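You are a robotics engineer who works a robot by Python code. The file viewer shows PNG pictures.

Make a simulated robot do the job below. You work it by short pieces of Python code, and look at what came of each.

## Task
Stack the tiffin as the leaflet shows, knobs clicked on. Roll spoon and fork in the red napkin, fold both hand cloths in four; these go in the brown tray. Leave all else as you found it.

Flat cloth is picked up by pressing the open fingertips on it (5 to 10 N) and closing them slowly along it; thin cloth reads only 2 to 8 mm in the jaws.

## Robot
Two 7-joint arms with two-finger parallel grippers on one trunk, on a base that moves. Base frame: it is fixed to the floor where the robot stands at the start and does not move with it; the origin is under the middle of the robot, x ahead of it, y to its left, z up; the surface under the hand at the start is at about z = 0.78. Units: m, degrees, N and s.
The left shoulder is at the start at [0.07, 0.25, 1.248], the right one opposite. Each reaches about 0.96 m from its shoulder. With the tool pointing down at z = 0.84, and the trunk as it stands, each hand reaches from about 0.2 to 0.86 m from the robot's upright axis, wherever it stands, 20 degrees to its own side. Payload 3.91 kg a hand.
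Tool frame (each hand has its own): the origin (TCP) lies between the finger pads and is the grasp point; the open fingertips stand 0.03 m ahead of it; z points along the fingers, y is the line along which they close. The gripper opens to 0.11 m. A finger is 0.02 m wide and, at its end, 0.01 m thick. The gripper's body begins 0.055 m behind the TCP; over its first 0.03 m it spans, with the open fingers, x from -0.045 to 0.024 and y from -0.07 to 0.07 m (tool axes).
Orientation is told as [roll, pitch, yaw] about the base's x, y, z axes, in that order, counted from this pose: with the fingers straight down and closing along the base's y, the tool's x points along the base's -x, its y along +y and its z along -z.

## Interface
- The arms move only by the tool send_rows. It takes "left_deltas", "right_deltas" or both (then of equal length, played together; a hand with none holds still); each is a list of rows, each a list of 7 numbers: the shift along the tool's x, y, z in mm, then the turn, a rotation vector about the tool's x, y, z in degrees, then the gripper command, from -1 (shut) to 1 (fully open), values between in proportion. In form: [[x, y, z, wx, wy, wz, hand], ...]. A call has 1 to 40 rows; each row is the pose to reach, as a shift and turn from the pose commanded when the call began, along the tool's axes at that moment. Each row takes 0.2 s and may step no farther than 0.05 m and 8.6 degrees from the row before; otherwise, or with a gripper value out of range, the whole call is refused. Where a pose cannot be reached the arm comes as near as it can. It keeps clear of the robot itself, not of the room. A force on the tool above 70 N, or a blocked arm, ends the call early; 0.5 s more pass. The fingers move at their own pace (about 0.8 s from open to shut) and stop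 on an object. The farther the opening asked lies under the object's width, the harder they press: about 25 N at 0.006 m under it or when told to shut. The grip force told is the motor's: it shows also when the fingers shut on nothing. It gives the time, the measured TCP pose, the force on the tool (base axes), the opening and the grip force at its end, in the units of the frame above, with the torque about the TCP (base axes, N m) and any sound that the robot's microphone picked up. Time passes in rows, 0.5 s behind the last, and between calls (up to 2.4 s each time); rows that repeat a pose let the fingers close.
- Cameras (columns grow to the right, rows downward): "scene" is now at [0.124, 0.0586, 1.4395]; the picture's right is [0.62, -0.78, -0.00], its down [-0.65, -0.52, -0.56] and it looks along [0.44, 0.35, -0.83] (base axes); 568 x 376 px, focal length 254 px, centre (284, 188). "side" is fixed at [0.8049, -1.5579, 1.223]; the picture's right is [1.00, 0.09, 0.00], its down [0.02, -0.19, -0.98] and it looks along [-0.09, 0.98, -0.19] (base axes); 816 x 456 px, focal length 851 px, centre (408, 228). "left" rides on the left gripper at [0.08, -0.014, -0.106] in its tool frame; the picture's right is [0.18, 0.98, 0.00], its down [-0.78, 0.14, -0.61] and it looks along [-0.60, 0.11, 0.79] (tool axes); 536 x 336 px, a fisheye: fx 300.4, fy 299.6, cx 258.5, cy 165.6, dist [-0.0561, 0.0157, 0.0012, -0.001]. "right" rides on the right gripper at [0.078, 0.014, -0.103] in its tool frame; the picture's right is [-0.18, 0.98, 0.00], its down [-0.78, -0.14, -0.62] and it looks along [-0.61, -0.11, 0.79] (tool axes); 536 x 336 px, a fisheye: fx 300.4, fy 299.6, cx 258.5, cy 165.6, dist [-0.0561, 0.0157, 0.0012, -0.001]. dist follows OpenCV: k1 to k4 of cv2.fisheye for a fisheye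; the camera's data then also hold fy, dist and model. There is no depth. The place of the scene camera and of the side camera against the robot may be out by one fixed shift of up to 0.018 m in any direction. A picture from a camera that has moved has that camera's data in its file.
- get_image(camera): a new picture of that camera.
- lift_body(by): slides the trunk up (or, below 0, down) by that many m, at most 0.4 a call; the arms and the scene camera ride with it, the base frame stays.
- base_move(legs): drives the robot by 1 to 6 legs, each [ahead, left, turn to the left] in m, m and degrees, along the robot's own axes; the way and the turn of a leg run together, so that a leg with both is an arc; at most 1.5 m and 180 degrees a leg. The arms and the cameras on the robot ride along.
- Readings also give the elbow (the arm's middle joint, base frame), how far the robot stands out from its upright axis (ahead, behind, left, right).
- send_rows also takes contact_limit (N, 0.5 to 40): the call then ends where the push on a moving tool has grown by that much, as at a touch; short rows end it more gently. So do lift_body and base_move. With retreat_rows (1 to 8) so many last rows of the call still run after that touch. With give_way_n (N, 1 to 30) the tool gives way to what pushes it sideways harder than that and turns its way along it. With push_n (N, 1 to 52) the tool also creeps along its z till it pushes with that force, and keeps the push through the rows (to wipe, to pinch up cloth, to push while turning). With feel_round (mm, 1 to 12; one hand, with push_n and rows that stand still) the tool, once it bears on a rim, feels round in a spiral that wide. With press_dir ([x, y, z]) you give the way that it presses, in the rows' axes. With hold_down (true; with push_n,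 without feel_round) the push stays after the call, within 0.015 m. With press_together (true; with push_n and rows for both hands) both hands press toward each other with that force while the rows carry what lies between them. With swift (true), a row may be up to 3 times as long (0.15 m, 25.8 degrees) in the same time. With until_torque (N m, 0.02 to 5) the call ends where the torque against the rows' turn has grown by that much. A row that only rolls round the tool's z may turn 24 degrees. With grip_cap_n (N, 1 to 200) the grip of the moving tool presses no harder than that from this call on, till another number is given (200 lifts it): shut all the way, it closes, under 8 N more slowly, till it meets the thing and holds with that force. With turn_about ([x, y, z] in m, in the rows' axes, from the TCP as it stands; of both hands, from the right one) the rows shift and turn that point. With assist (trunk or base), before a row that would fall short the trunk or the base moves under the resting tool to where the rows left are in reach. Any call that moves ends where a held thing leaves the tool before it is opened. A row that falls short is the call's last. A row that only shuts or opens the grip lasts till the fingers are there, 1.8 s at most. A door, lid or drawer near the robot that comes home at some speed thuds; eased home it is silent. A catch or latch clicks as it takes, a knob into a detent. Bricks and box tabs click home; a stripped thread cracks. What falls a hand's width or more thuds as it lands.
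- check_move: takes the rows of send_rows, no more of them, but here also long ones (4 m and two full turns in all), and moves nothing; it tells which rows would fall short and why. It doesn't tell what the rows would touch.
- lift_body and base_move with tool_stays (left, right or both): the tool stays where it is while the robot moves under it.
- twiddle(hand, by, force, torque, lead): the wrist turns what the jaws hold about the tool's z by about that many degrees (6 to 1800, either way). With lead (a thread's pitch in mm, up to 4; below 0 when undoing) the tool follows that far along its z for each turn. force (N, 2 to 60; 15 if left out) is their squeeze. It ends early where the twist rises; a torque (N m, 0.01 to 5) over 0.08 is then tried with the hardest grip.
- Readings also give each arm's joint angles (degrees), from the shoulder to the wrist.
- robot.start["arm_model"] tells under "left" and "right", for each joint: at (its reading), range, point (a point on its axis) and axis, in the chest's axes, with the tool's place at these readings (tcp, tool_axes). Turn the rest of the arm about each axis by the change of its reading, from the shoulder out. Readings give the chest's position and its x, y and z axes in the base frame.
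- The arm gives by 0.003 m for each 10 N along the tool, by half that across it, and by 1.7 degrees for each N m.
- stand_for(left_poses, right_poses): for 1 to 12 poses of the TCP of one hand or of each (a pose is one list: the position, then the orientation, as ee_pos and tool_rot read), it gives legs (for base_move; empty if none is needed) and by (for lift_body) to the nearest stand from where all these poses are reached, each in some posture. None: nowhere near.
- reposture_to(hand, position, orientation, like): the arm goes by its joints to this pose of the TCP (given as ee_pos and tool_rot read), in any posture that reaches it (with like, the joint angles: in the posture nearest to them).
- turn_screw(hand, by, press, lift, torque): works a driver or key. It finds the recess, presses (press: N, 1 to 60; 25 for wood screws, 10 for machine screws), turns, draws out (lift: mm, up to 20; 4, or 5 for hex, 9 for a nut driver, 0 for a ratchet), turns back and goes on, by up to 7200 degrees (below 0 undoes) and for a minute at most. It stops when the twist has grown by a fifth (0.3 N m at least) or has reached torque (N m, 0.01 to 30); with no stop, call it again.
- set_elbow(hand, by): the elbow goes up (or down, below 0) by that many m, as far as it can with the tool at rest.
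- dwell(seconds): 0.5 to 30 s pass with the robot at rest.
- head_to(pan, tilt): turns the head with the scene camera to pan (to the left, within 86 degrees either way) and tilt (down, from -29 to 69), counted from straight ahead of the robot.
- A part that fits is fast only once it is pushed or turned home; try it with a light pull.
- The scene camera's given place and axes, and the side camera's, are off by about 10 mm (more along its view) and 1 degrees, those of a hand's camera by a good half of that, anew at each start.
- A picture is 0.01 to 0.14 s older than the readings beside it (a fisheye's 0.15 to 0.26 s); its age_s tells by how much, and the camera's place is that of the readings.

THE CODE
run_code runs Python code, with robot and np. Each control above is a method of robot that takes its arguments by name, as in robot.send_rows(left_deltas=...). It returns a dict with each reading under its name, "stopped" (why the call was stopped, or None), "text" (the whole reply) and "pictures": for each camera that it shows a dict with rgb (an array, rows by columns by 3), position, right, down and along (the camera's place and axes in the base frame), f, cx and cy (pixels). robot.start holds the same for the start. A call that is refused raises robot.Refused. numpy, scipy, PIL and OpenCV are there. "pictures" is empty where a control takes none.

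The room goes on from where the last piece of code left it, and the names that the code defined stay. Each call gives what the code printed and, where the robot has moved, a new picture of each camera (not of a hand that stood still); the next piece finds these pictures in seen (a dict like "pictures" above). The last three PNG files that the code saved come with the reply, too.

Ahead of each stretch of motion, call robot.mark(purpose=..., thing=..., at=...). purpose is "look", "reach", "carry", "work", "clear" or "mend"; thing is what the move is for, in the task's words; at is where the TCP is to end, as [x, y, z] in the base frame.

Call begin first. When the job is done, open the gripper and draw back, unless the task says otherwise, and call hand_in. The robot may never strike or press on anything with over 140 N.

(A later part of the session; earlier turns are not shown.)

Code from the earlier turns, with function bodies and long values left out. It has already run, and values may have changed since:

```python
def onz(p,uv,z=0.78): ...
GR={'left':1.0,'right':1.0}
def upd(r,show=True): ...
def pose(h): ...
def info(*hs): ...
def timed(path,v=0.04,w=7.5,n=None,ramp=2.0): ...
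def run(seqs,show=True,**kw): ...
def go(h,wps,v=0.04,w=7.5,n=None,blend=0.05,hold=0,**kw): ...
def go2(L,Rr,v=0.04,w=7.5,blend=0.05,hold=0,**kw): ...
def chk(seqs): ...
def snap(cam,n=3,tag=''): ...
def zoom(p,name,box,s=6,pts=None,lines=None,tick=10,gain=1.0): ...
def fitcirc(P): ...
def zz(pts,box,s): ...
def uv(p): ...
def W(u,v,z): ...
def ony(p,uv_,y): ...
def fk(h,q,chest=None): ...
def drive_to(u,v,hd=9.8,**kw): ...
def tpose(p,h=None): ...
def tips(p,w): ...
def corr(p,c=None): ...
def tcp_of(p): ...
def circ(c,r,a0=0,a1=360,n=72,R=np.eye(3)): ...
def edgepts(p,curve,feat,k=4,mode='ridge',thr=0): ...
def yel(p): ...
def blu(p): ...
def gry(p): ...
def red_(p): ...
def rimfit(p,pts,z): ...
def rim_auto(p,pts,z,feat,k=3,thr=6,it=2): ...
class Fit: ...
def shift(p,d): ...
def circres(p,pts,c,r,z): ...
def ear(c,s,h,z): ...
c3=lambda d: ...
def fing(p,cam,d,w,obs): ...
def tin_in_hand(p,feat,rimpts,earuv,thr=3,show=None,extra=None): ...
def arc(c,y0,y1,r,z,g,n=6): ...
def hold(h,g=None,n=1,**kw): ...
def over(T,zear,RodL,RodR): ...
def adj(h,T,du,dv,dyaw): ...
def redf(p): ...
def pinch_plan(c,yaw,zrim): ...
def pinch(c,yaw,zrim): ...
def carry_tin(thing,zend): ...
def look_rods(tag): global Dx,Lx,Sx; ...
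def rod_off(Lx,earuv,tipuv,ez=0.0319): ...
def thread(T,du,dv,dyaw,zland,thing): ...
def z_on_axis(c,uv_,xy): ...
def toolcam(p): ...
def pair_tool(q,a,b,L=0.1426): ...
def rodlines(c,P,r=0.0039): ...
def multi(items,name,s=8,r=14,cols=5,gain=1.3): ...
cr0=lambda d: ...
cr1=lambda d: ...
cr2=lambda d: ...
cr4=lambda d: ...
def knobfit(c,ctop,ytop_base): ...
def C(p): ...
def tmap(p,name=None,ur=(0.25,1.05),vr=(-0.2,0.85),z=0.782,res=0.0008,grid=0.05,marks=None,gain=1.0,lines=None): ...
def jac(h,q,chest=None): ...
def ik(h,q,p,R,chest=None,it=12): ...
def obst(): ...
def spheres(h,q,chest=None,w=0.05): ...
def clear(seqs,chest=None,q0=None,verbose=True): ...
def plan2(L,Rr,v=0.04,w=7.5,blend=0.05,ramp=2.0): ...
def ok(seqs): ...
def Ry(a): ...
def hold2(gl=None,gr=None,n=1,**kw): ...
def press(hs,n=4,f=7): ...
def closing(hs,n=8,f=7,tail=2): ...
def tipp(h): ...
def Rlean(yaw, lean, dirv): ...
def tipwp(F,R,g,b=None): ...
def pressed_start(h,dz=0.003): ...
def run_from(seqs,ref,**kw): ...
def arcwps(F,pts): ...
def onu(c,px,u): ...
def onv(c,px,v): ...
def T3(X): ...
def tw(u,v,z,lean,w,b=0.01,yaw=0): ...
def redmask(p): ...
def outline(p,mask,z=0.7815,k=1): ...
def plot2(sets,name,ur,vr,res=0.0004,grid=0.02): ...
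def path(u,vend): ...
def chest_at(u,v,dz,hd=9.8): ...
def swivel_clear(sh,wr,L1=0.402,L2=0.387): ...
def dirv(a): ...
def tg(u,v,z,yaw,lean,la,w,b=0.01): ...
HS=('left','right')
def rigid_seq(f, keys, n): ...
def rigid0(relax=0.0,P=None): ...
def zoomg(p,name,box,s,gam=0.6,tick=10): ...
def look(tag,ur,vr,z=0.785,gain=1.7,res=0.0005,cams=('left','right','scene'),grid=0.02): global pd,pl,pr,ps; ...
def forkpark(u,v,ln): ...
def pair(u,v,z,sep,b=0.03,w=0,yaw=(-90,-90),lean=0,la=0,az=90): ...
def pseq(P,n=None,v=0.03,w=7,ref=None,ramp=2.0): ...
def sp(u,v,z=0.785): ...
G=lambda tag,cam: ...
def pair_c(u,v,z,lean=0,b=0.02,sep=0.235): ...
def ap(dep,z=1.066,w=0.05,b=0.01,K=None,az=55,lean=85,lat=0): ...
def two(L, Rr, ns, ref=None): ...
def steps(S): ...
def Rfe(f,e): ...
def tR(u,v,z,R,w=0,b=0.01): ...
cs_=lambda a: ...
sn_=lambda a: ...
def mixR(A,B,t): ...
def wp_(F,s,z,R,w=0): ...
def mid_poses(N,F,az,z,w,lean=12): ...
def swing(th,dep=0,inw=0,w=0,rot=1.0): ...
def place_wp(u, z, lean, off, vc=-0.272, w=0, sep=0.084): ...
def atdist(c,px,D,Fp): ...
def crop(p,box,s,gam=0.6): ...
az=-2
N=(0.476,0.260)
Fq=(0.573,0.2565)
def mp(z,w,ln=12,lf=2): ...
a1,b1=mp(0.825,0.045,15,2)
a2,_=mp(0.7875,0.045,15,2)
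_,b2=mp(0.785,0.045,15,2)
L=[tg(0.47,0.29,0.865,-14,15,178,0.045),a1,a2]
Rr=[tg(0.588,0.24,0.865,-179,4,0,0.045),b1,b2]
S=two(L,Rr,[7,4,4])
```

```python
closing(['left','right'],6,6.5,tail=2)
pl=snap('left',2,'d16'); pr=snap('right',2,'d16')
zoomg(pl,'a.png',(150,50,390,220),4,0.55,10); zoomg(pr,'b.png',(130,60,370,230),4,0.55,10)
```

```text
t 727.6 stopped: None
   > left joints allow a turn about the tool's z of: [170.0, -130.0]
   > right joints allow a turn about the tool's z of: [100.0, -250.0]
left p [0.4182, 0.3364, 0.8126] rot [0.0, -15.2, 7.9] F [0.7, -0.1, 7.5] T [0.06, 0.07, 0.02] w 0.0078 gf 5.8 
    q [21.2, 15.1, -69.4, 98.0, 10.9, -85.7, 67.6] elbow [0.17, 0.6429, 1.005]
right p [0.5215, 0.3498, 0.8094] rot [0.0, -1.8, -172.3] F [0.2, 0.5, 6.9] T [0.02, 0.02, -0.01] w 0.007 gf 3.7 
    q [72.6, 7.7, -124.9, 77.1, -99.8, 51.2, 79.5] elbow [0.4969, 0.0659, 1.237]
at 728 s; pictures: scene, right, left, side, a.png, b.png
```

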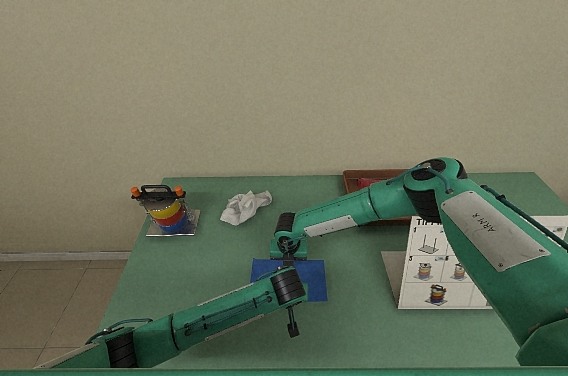

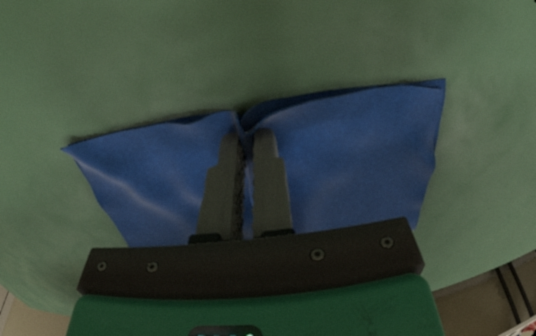

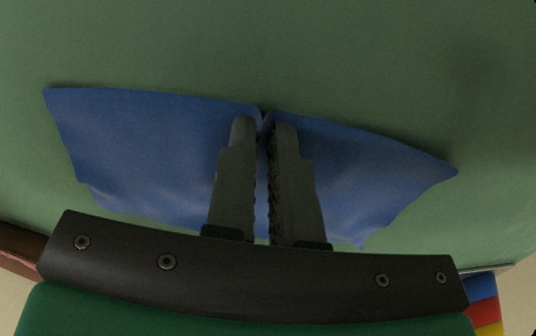

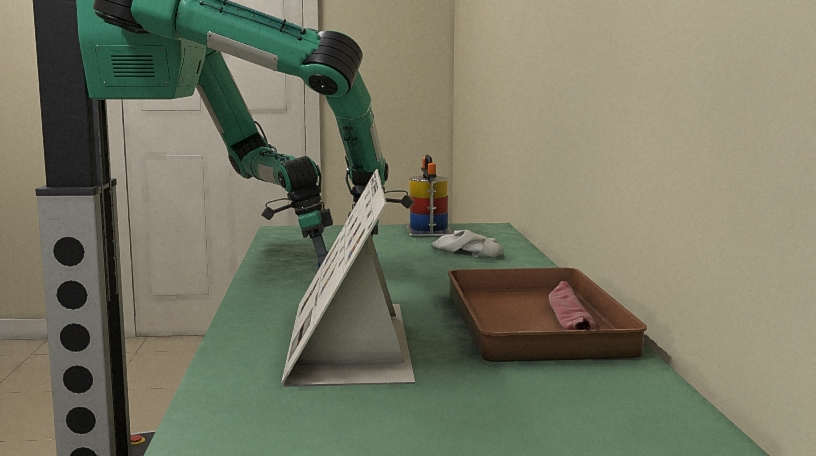

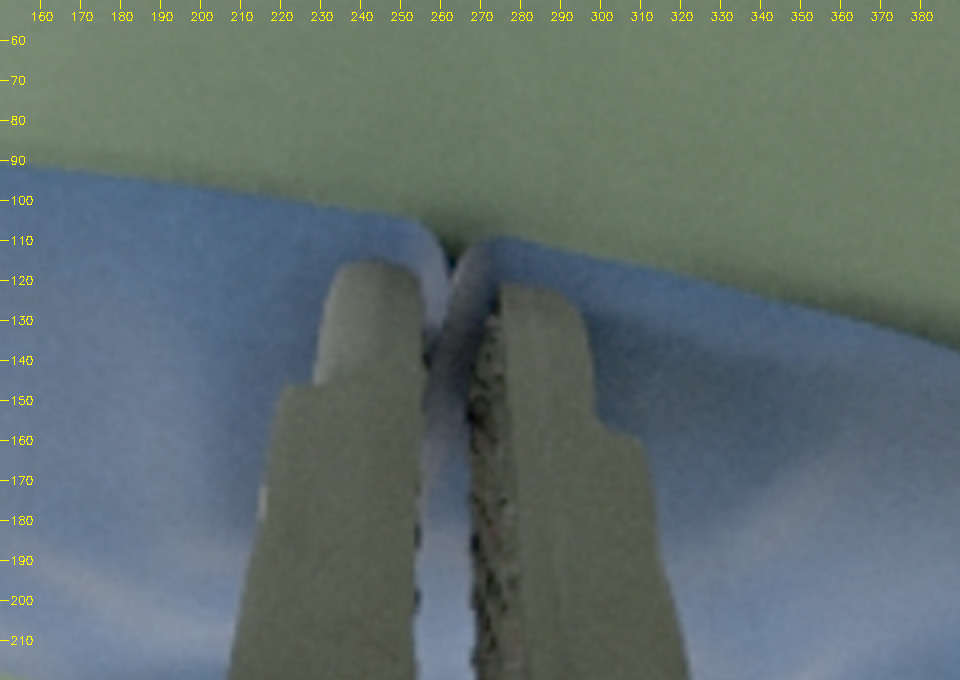

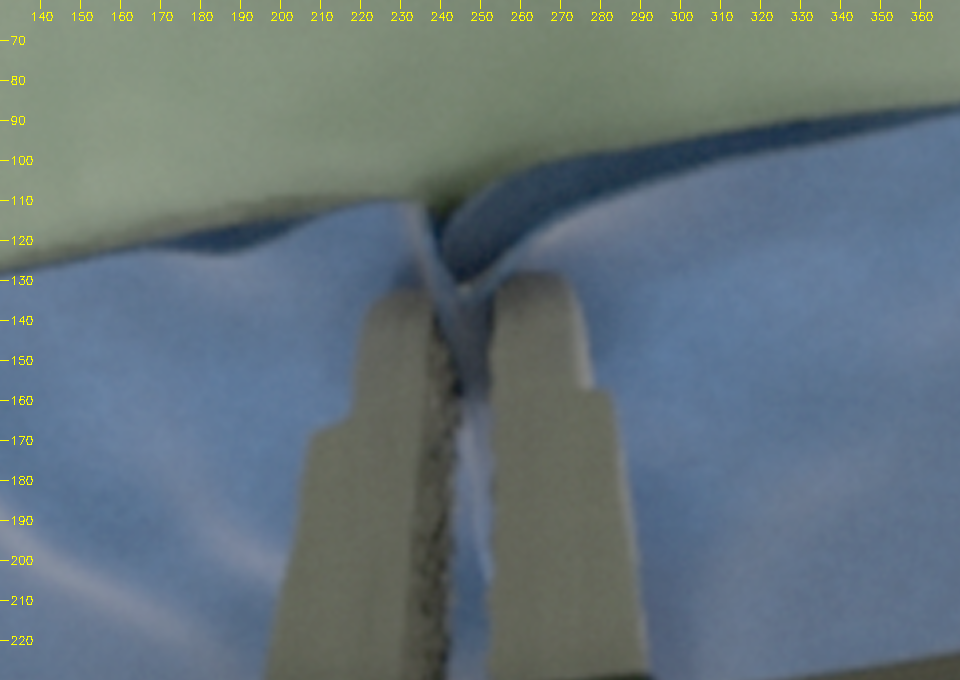

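```python
r=upd(robot.send_rows(left_deltas=[[0,0,0,0,0,0,-1]]*3,right_deltas=[[0,0,0,0,0,0,-1]]*3,push_n=3)); info()
pl=snap('left',2,'d17'); pr=snap('right',2,'d17')
zoomg(pl,'a.png',(150,50,390,220),4,0.55,10); zoomg(pr,'b.png',(130,60,370,230),4,0.55,10)
```

```text
t 728.4 stopped: None
   > left joints allow a turn about the tool's z of: [170.0, -130.0]
   > right joints allow a turn about the tool's z of: [100.0, -250.0]
left p [0.4181, 0.3364, 0.8129] rot [0.0, -15.0, 7.9] F [0.6, -0.8, 3.4] T [0.08, 0.1, 0.02] w 0.0074 gf 4.9 
    q [21.2, 15.1, -69.4, 98.2, 11.0, -85.9, 67.6] elbow [0.17, 0.6429, 1.005]
right p [0.5214, 0.3497, 0.8097] rot [0.0, -1.9, -172.3] F [0.4, 0.4, 3.0] T [0.04, 0.08, -0.01] w 0.0068 gf 2.5 
    q [72.7, 7.7, -124.9, 77.2, -99.7, 51.3, 79.5] elbow [0.4978, 0.0661, 1.2379]
at 728 s; pictures: scene, side, a.png, b.png
```

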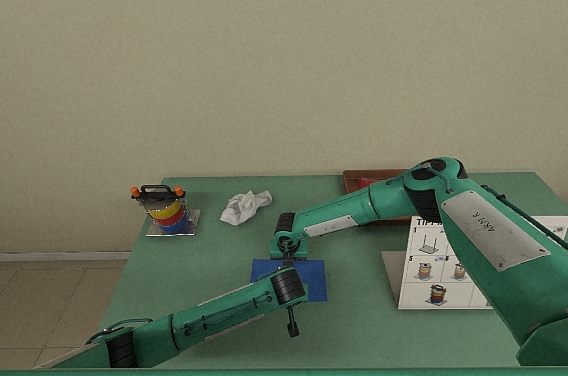

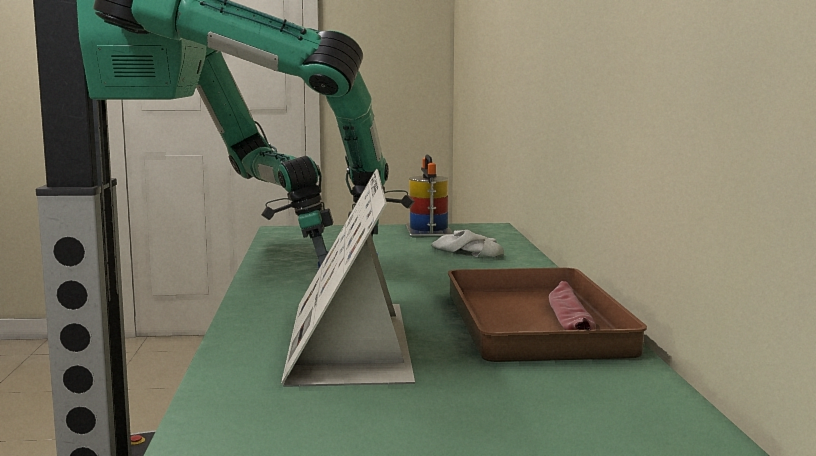

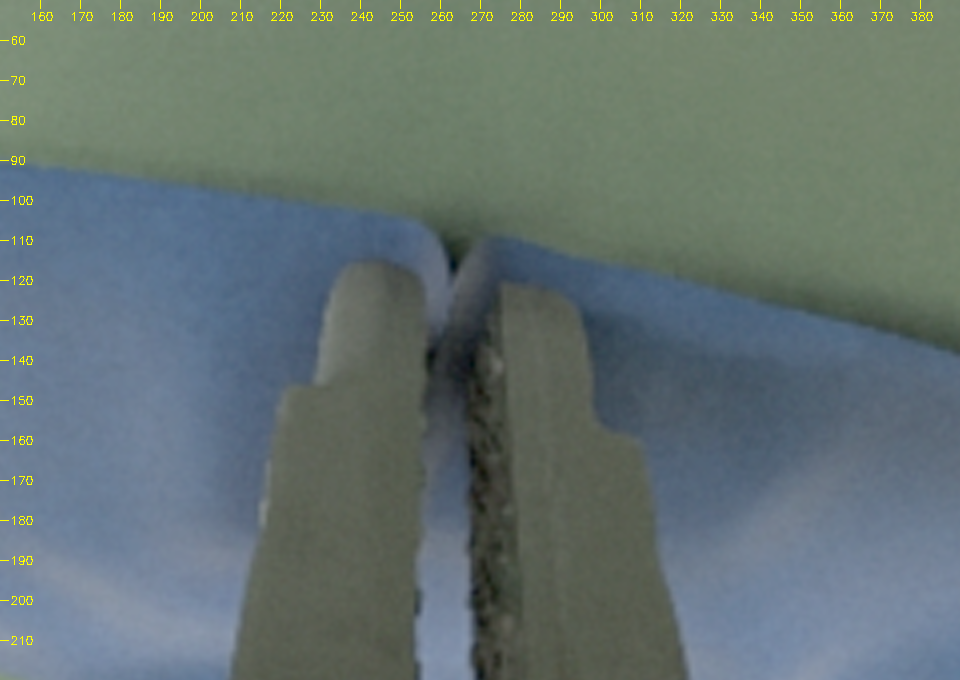

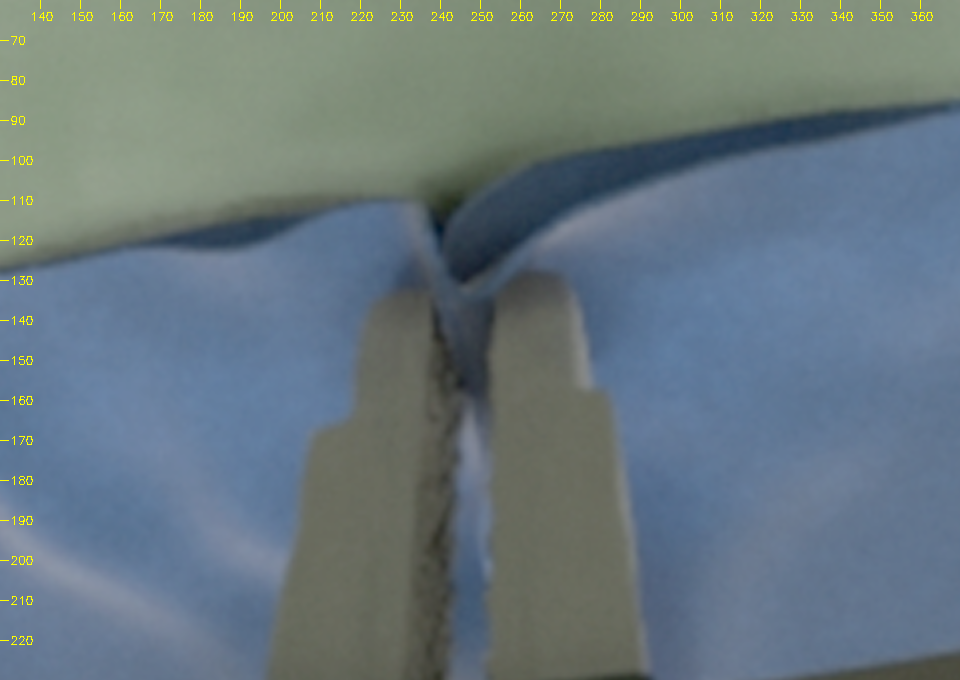

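```python
r=upd(robot.send_rows(left_deltas=[[0,0,0,0,0,0,-1]]*6,right_deltas=[[0,0,0,0,0,0,-1]]*6,push_n=3,grip_cap_n=22)); info(); print(r['text'][-600:])
```

```text
t 729.8 stopped: None
   > left joints allow a turn about the tool's z of: [170.0, -130.0]
   > right joints allow a turn about the tool's z of: [100.0, -250.0]
left p [0.4179, 0.3364, 0.8128] rot [0.0, -15.2, 7.9] F [2.0, -0.7, 3.6] T [0.07, 0.04, 0.0] w 0.0038 gf 24.6 
    q [21.1, 15.1, -69.4, 98.2, 10.8, -85.8, 67.6] elbow [0.1699, 0.6442, 1.0048]
right p [0.5219, 0.3497, 0.8097] rot [-0.1, -2.2, -172.3] F [-1.3, 0.4, 2.9] T [0.03, 0.11, -0.02] w 0.0036 gf 24.8 
    q [72.6, 7.7, -124.7, 77.0, -99.3, 51.4, 79.0] elbow [0.498, 0.0649, 1.237]
ght_wrist_torque: [0.03, 0.11, -0.02]
right_grip_width: 0.0036
right_gripper_force: 24.8
right_joint angles: [72.6, 7.7, -124.7, 77.0, -99.3, 51.4, 79.0]
right_elbow: [0.498, 0.0649, 1.237]
left joints allow a turn about the tool's z of: [170.0, -130.0]
right joints allow a turn about the tool's z of: [100.0, -250.0]
trunk travel left (down, up): [-0.802, 0.138]
robot x, y, heading: [0.007, 0.277, 9.3]
stands out: [0.63, 0.29, 0.41, 0.37]
chest position: [0.014, 0.2776, 1.3671]
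chest axes: [[0.9868, 0.1622, -0.0031], [-0.1622, 0.9868, -0.0001], [0.003, 0.0006, 1.0]]
head pan, tilt: [0.0, 46.9]
at 730 s; pictures: scene, right, left, side
```

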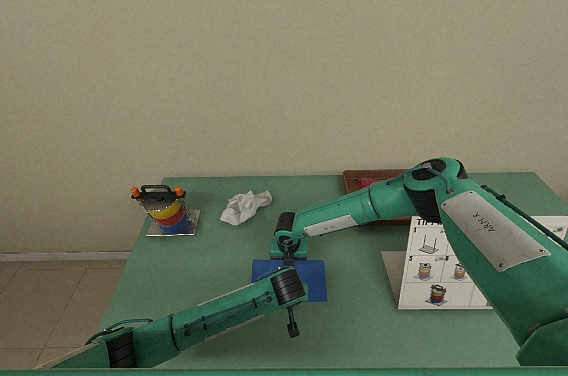

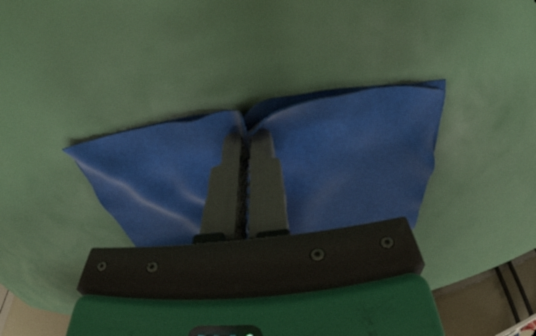

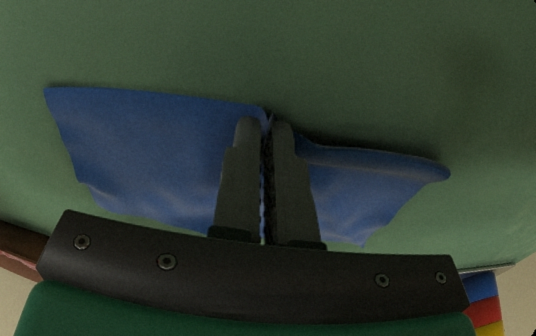

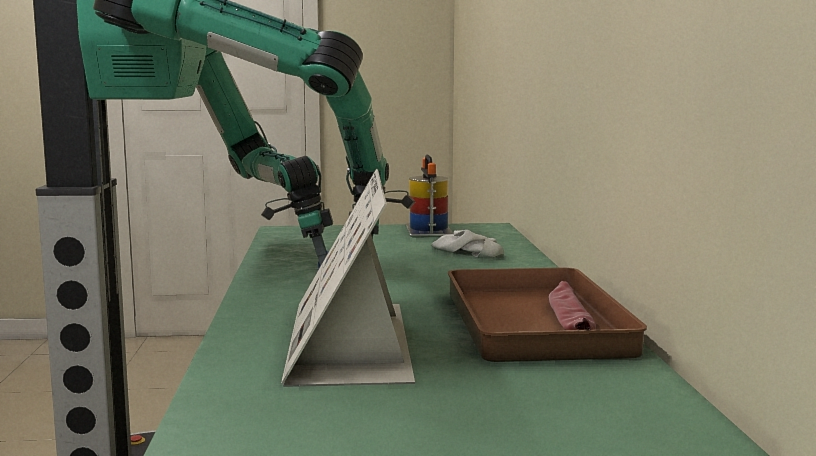

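```python
f,M,az0=rigid0(relax=0.003); M3=T3(M); print(M3,az0)
keys=[(M3[0],M3[1],M3[2],az0,0),(M3[0],M3[1],0.86,az0,0),(0.535,0.259,0.935,az0-10,0),(0.60,0.264,0.98,-90,0)]
S=rigid_seq(f,keys,24); steps(S)
robot.mark(purpose='carry',thing='blue hand cloth',at=S['right'][-1][0].tolist())
if ok(S):
    run(S)
    pl=snap('left',2,'d18'); pr=snap('right',2,'d18'); ps=snap('scene',4,'d18'); pd=snap('side',3,'d18')
    zoomg(ps,'a.png',(230,190,350,280),9,0.6,10); zoomg(pr,'b.png',(150,0,350,200),4.5,0.55,10); zoomg(pl,'c.png',(170,0,370,200),4.5,0.55,10)
```

```text
[0.5248 0.258  0.7818] -2.536215544060994
left n 24 max step 0.032 5.3
right n 24 max step 0.032 5.3
[0.093, 0.093, 0.093, 0.093, 0.093, 0.093, 0.093, 0.093, 0.093, 0.093, 0.093, 0.093, 0.093, 0.093, 0.093, 0.093, 0.093, 0.093, 0.093, 0.093, 0.093, 0.093, 0.093, 0.093]
clear {('left', 'table'): (0.09, 0), ('right', 'table'): (0.089, 0), 'arms': (0.02, 0, (19, 19))} ik err 0.0002 {'left': array([ 50.,  28., -64., 101.,  63., -86., -26.]), 'right': array([  91.,   21., -117.,   98.,  -92.,   61.,  166.])}
every row is in reach
t 735.4 stopped: None
   > left joints allow a turn about the tool's z of: [150.0, -150.0]
   > right joints allow a turn about the tool's z of: [0.0, -330.0]
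left p [0.5374, 0.4156, 1.0099] rot [0.1, -15.2, -79.5] F [0.6, -0.2, 0.7] T [0.05, 0.07, 0.01] w 0.0036 gf 24.4 
    q [50.0, 27.4, -64.0, 101.4, 62.6, -86.6, -25.8] elbow [0.2909, 0.7469, 1.14]
right p [0.5531, 0.3165, 1.0071] rot [-0.4, -1.8, 100.3] F [0.6, 0.1, 0.1] T [0.03, 0.08, 0.03] w 0.0036 gf 24.9 
    q [91.2, 20.7, -117.1, 98.7, -93.4, 61.5, 167.7] elbow [0.5149, -0.0197, 1.366]
at 736 s; pictures: scene, right, left, side, a.png, b.png, c.png
```

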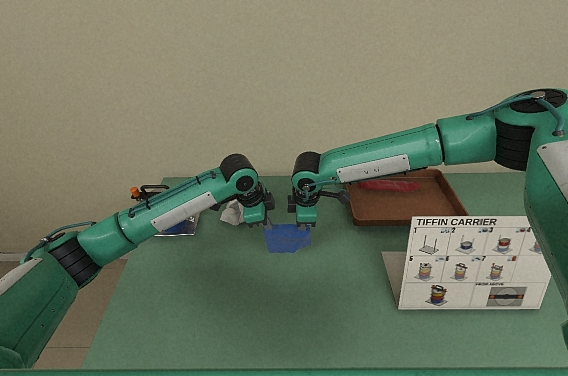

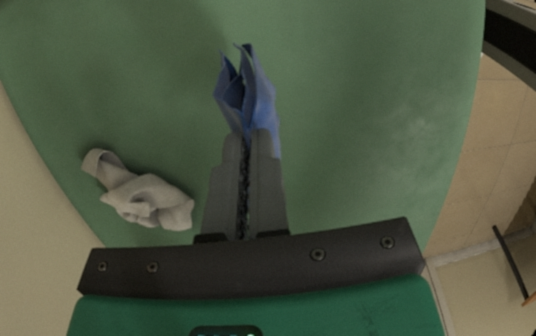

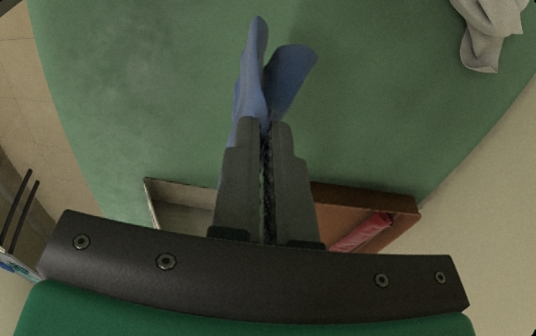

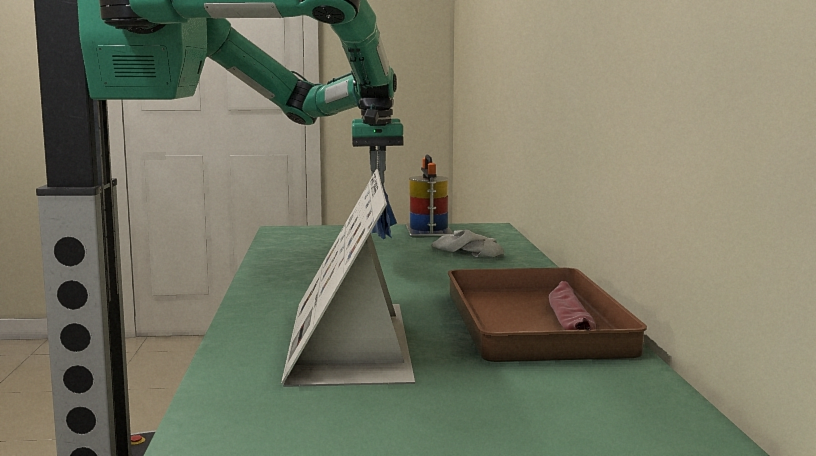

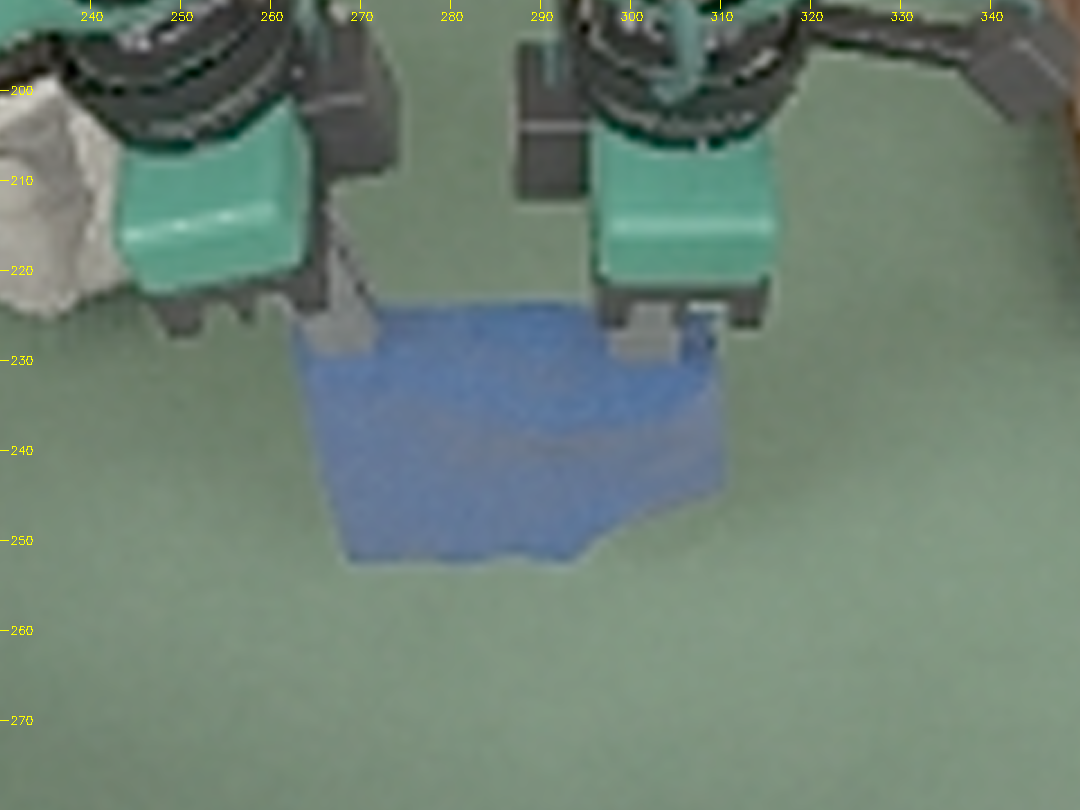

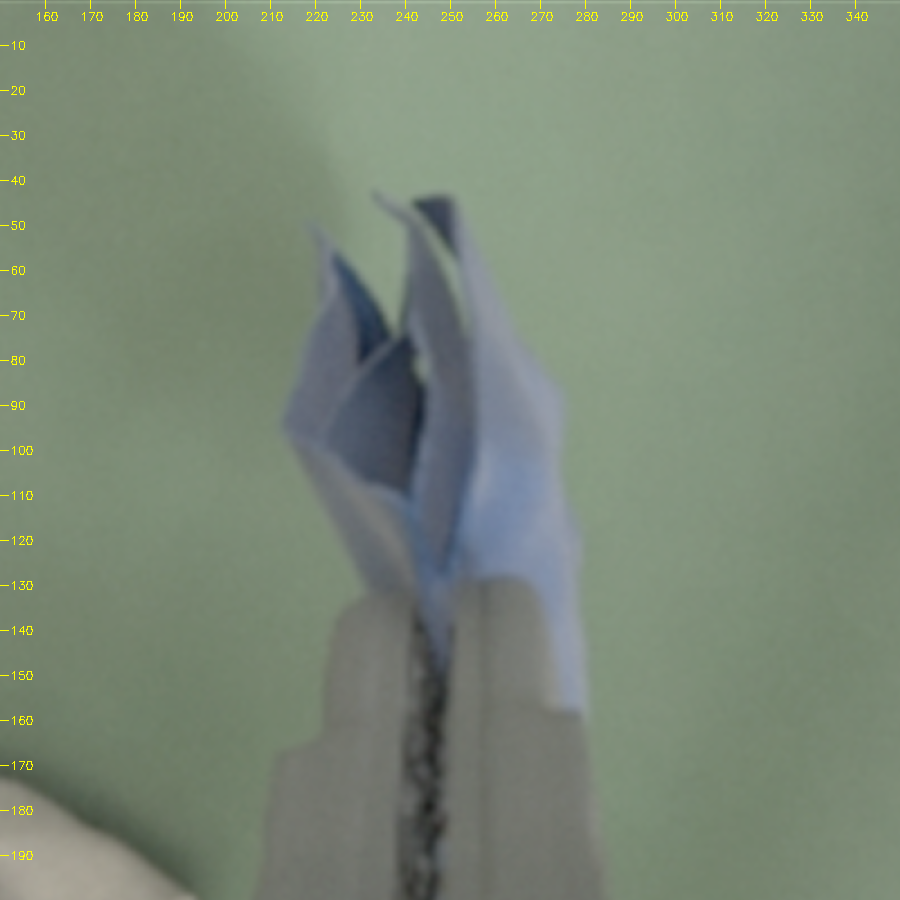

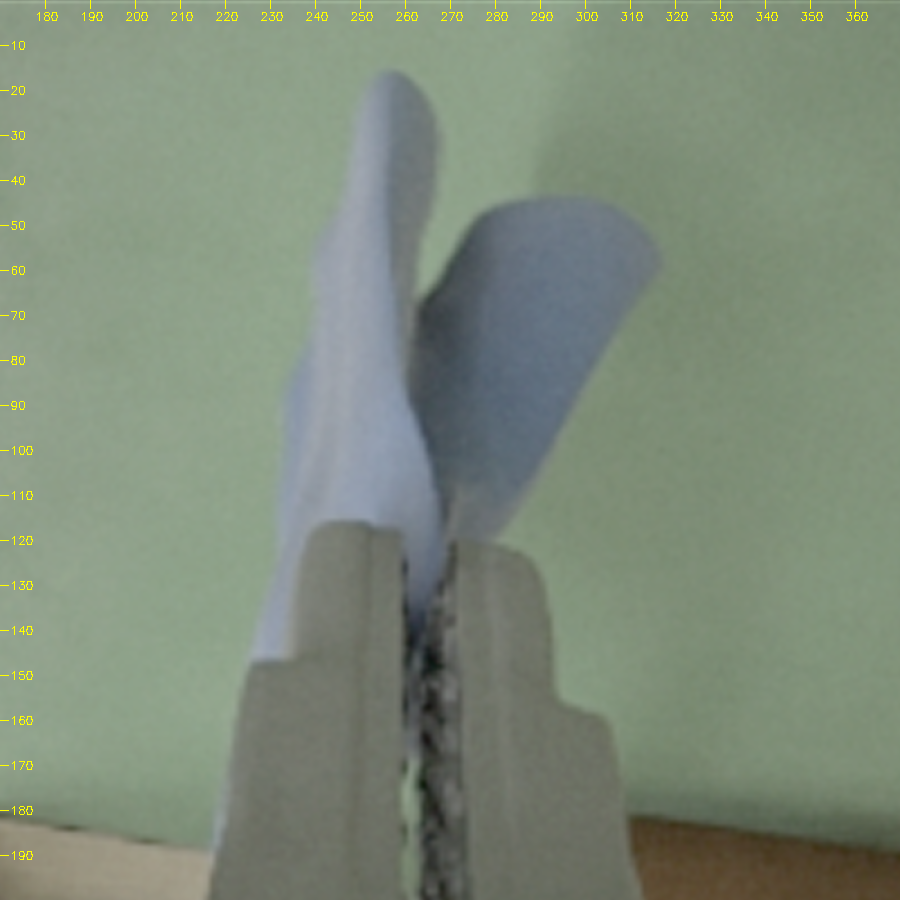

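```python
robot.mark(purpose='carry',thing='blue hand cloth',at=W(0.80,-0.32,1.11).tolist())
upd(robot.lift_body(by=0.10))
drive_to(0.255,-0.268); info()
print({h:T3(tipp(h)) for h in HS})
look('d19',(0.68,1.02),(-0.44,0.06),z=0.79,res=0.0008,cams=('scene','left','right'))
zoomg(pd,'a.png',(420,100,680,380),4,0.7,10)
```

```text
t 737.9 stopped: None
t 741.8 stopped: None
robot uv [ 0.2567 -0.2695  0.    ] 9.6 stands out [0.6, 0.29, 0.5, 0.45]
left p [0.8257, -0.0815, 1.1102] rot [0.0, -15.2, -79.6] F [0.6, -0.2, 0.7] T [0.03, 0.08, 0.01] w 0.0036 gf 24.8 
    q [50.2, 27.6, -64.4, 101.4, 63.0, -86.4, -26.1] elbow [0.5779, 0.25, 1.2423]
right p [0.8416, -0.1807, 1.1065] rot [-0.3, -1.8, 100.6] F [0.4, 0.2, 0.1] T [0.03, 0.05, 0.03] w 0.0036 gf 25.0 
    q [91.1, 20.8, -117.1, 98.8, -93.5, 61.6, 167.6] elbow [0.805, -0.5171, 1.465]
{'left': array([ 0.7999, -0.2287,  1.0812]), 'right': array([ 0.7987, -0.3204,  1.0765])}
at 743 s; pictures: scene, right, left, side, c.png, a.png
```

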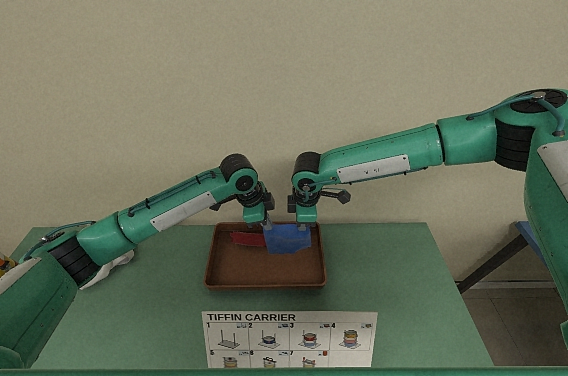

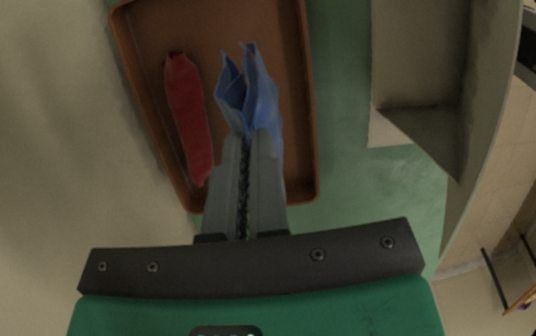

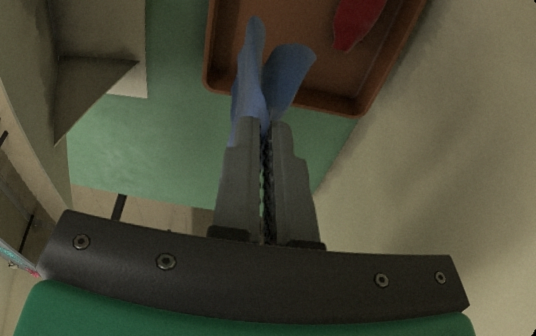

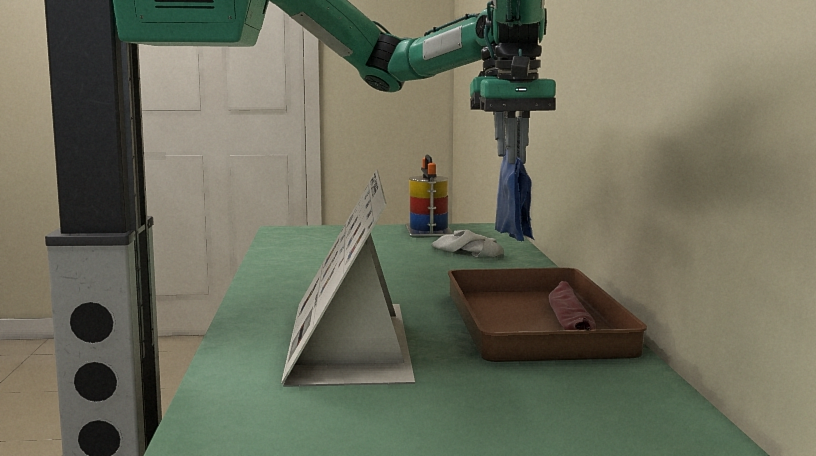

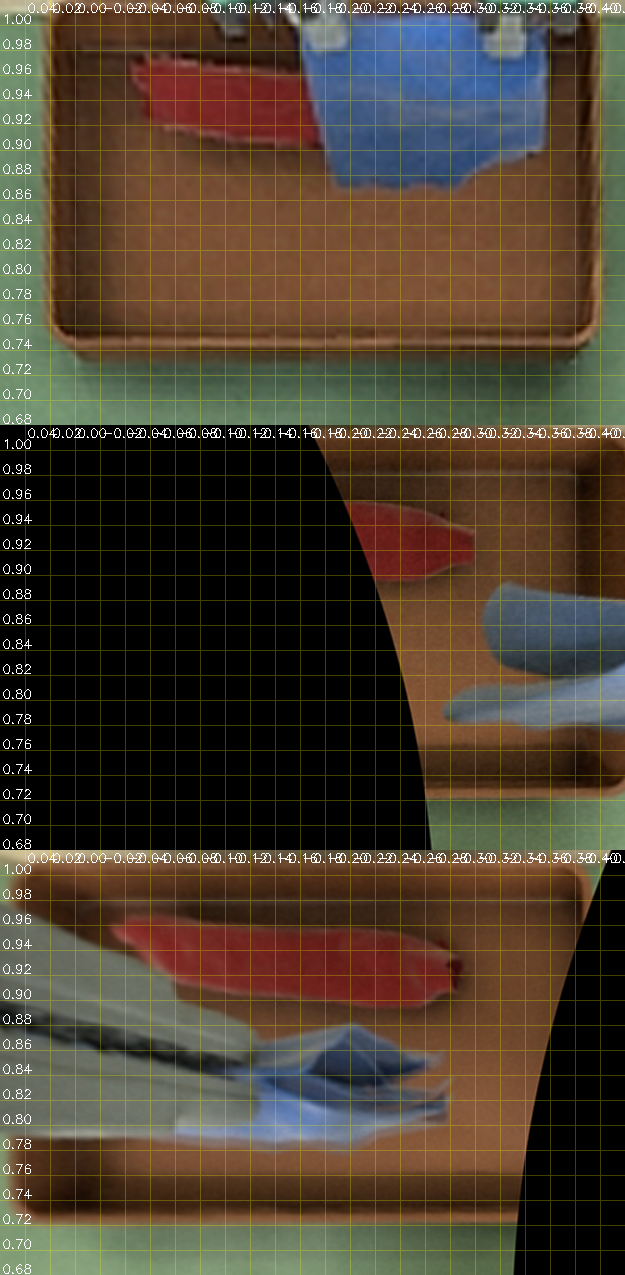

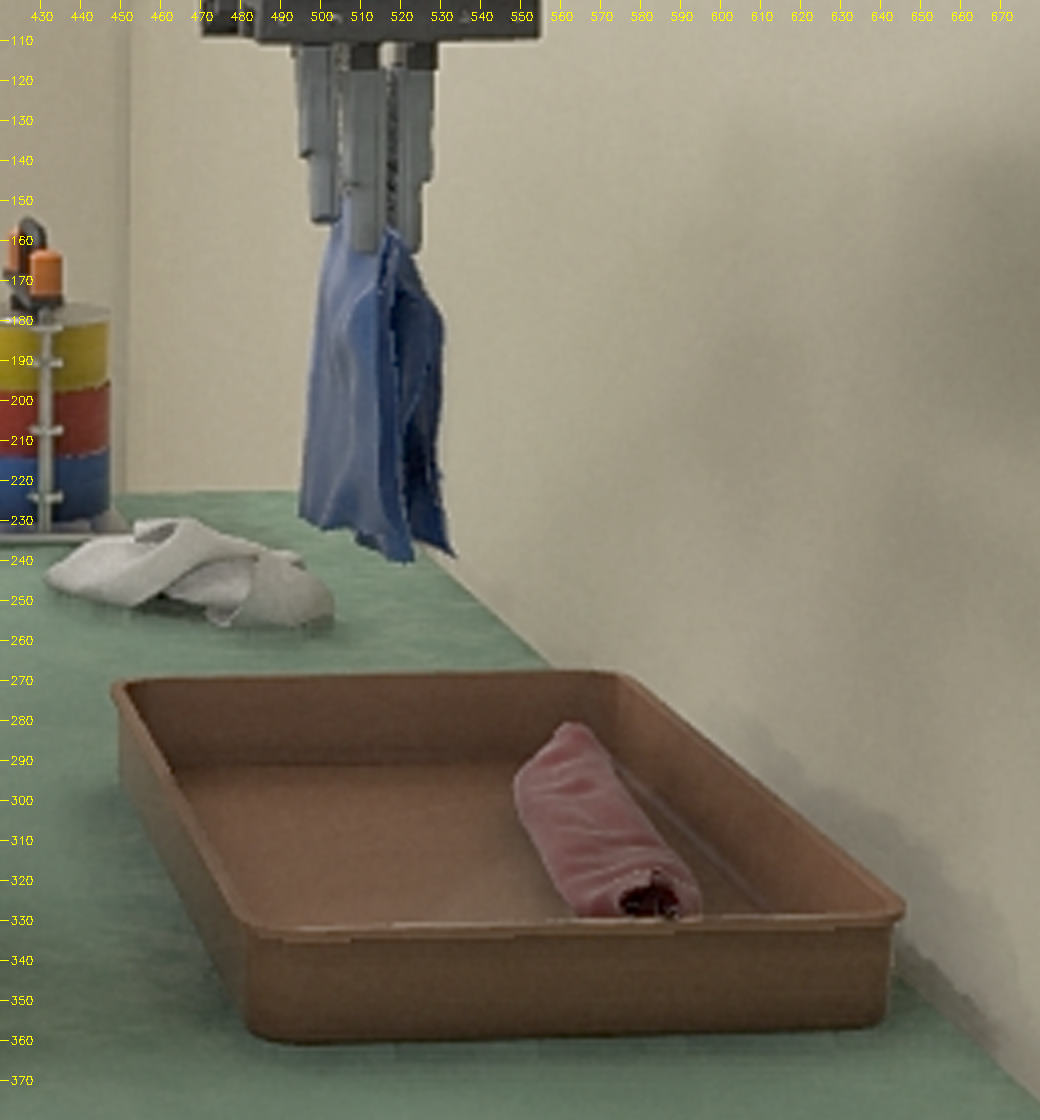

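```python
cd=C(pd)
print('floor near-left',T3(onz(cd,(464,292.5),0.785)),'rim near-right',T3(onz(cd,(483,332),0.828)),'rim near-left',T3(onz(cd,(449,272),0.828)))
print('hem',T3(onv(cd,(520,240),-0.345)),T3(onv(cd,(496,229),-0.215)))
P0={h:pose(h) for h in HS}; vc=-0.274; sepv=0.0917
def pw(u,z,lean=0,w=0): return place_wp(u,z,lean,(0,-0.003),vc=vc,w=w,sep=sepv)
keys=[(0.745,1.015,0),(0.708,0.95,0),(0.725,0.926,0),(0.785,0.905,0),(0.838,0.86,0),(0.873,0.80,0)]
PW=[pw(*k) for k in keys]
S=two([p[0] for p in PW],[p[1] for p in PW],[4,4,2,4,4,5]); steps(S); print(ok(S))
```

```text
floor near-left [ 0.7595 -0.0158  0.785 ] rim near-right [ 0.7317 -0.4164  0.828 ] rim near-left [ 0.7289 -0.0159  0.828 ]
hem [ 0.8016 -0.345   0.9566] [ 0.7863 -0.215   0.9509]
left n 23 max step 0.024 0.0
right n 23 max step 0.023 0.0
[0.092, 0.092, 0.092, 0.092, 0.092, 0.092, 0.092, 0.092, 0.092, 0.092, 0.092, 0.092, 0.092, 0.092, 0.092, 0.092, 0.092, 0.092, 0.092, 0.092, 0.092, 0.092, 0.092]
clear {('left', 'leaflet'): (0.053, 7, 20), ('left', 'tray'): (0.082, 11, 26), ('left', 'table'): (0.093, 22), ('right', 'leaflet'): (0.053, 7, 22), ('right', 'tray'): (0.073, 21, 29), ('right', 'table'): (0.093, 22), 'arms': (0.018, 3, (19, 19))} ik err 0.0002 {'left': array([ 42.,   9., -69.,  47.,  62., -57., -58.]), 'right': array([  52.,    5.,  -96.,   43., -111.,   56.,  135.])}
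every row is in reach
True
at 743 s; pictures: scene, side
```

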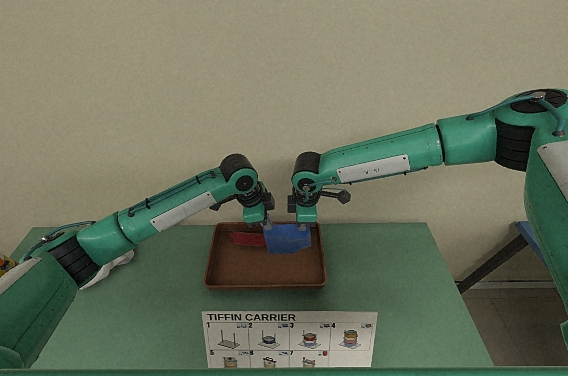

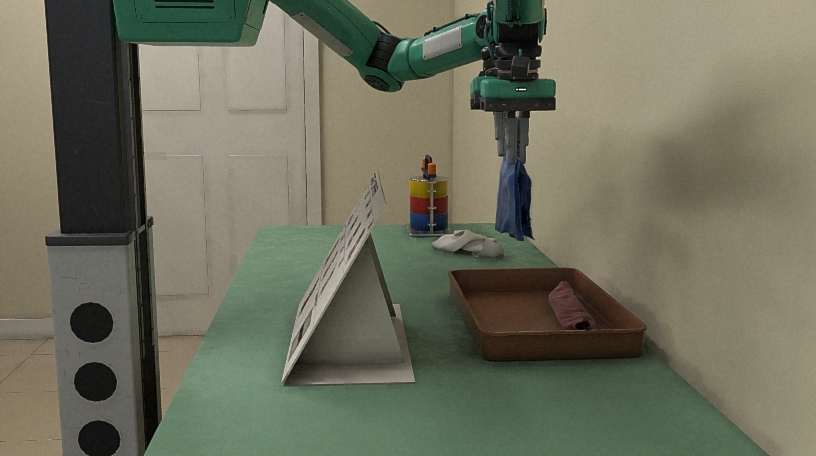

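```python
keys=[(0.735,1.02,0),(0.696,0.962,0),(0.715,0.929,0),(0.785,0.906,0),(0.838,0.862,0),(0.874,0.80,0)]
PW=[pw(*k) for k in keys]
S=two([p[0] for p in PW],[p[1] for p in PW],[4,4,3,4,4,5]); steps(S)
robot.mark(purpose='carry',thing='blue hand cloth',at=PW[-1][1][0].tolist())
if ok(S):
    run(S)
    look('d20',(0.70,0.98),(-0.40,-0.14),z=0.79,res=0.0006,cams=('scene','left','right'))
    zoomg(pd,'a.png',(420,200,680,380),4,0.7,10)
```

```text
left n 24 max step 0.025 0.0
right n 24 max step 0.024 0.0
[0.092, 0.092, 0.092, 0.092, 0.092, 0.092, 0.092, 0.092, 0.092, 0.092, 0.092, 0.092, 0.092, 0.092, 0.092, 0.092, 0.092, 0.092, 0.092, 0.092, 0.092, 0.092, 0.092, 0.092]
clear {('left', 'leaflet'): (0.042, 8, 20), ('left', 'tray'): (0.081, 23, 22), ('left', 'table'): (0.093, 23), ('right', 'leaflet'): (0.042, 8, 22), ('right', 'tray'): (0.073, 22, 29), ('right', 'table'): (0.093, 23), 'arms': (0.018, 3, (19, 19))} ik err 0.0001 {'left': array([ 42.,   9., -70.,  46.,  62., -57., -58.]), 'right': array([  51.,    5.,  -92.,   42., -114.,   58.,  134.])}
every row is in reach
t 748.2 stopped: None
   > left joints allow a turn about the tool's z of: [110.0, -150.0]
   > right joints allow a turn about the tool's z of: [40.0, -300.0]
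left p [0.8981, -0.0677, 0.8285] rot [0.0, -15.2, -79.6] F [0.7, -0.4, 1.0] T [0.07, 0.07, 0.02] w 0.0036 gf 24.9 
    q [41.9, 9.3, -68.6, 47.2, 60.5, -57.2, -57.9] elbow [0.5848, 0.127, 1.1762]
right p [0.9158, -0.1668, 0.8272] rot [-0.6, -1.8, 100.6] F [0.5, 0.4, 0.5] T [0.03, 0.08, 0.03] w 0.0036 gf 25.1 
    q [50.6, 5.4, -90.3, 43.7, -116.0, 58.1, 134.3] elbow [0.717, -0.4228, 1.214]
at 748 s; pictures: scene, right, left, side, c.png, a.png
```

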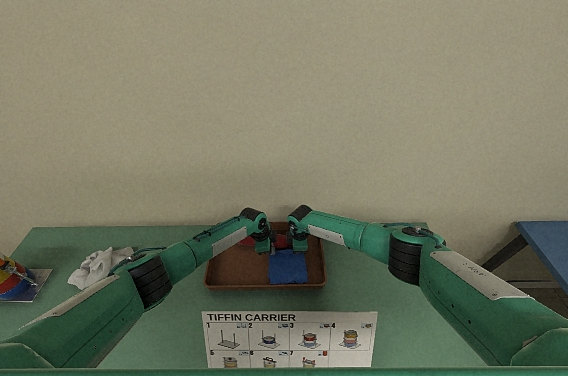

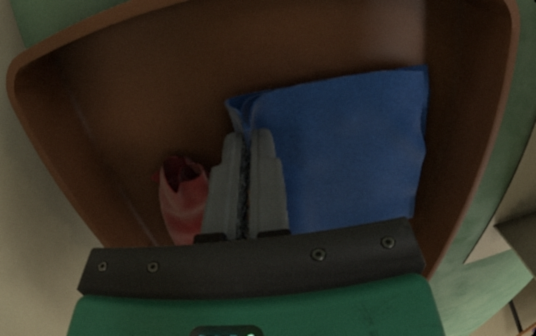

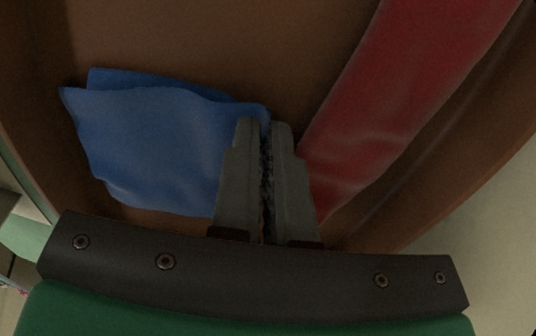

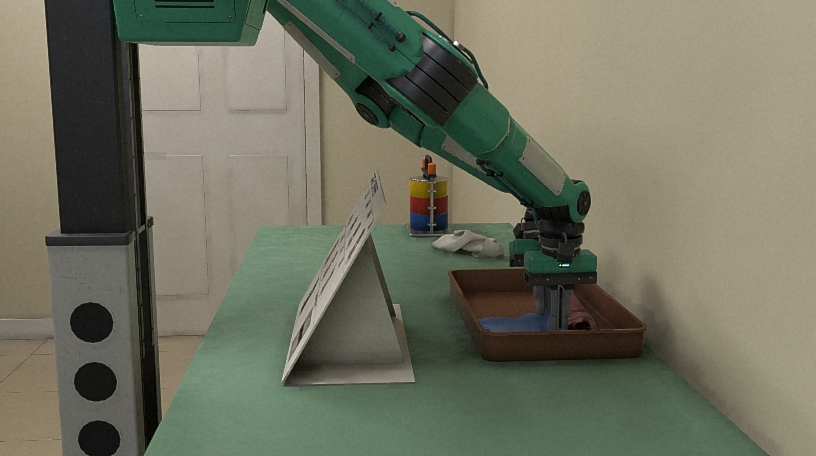

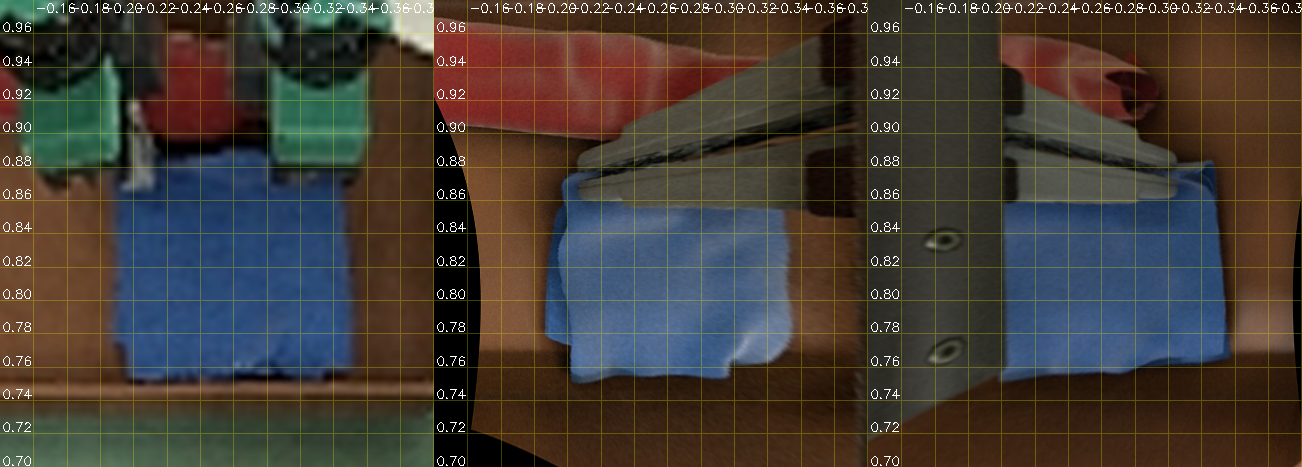

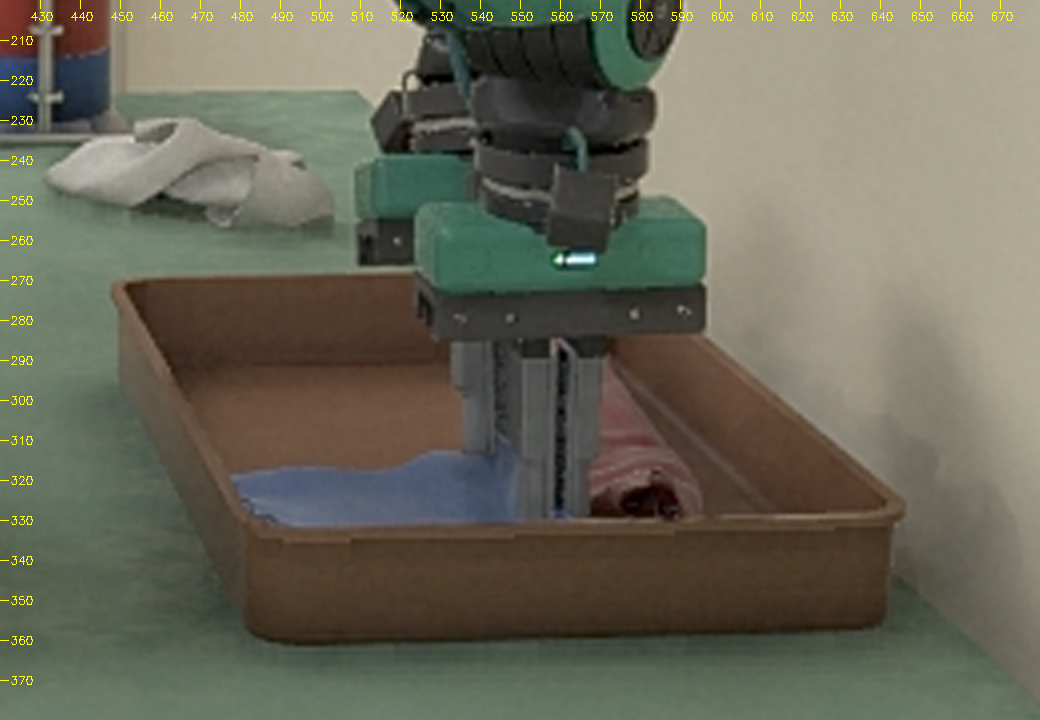

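```python
pl=snap('left',4,'d20'); pr=snap('right',4,'d20'); ps=snap('scene',8,'d20')
zoomg(pl,'a.png',(40,50,310,235),4.5,0.45,10); zoomg(pr,'b.png',(200,45,450,235),4.5,0.45,10); zoomg(ps,'c.png',(255,235,325,295),14,0.5,5)
```

```text
at 748 s; pictures: a.png, b.png, c.png
```

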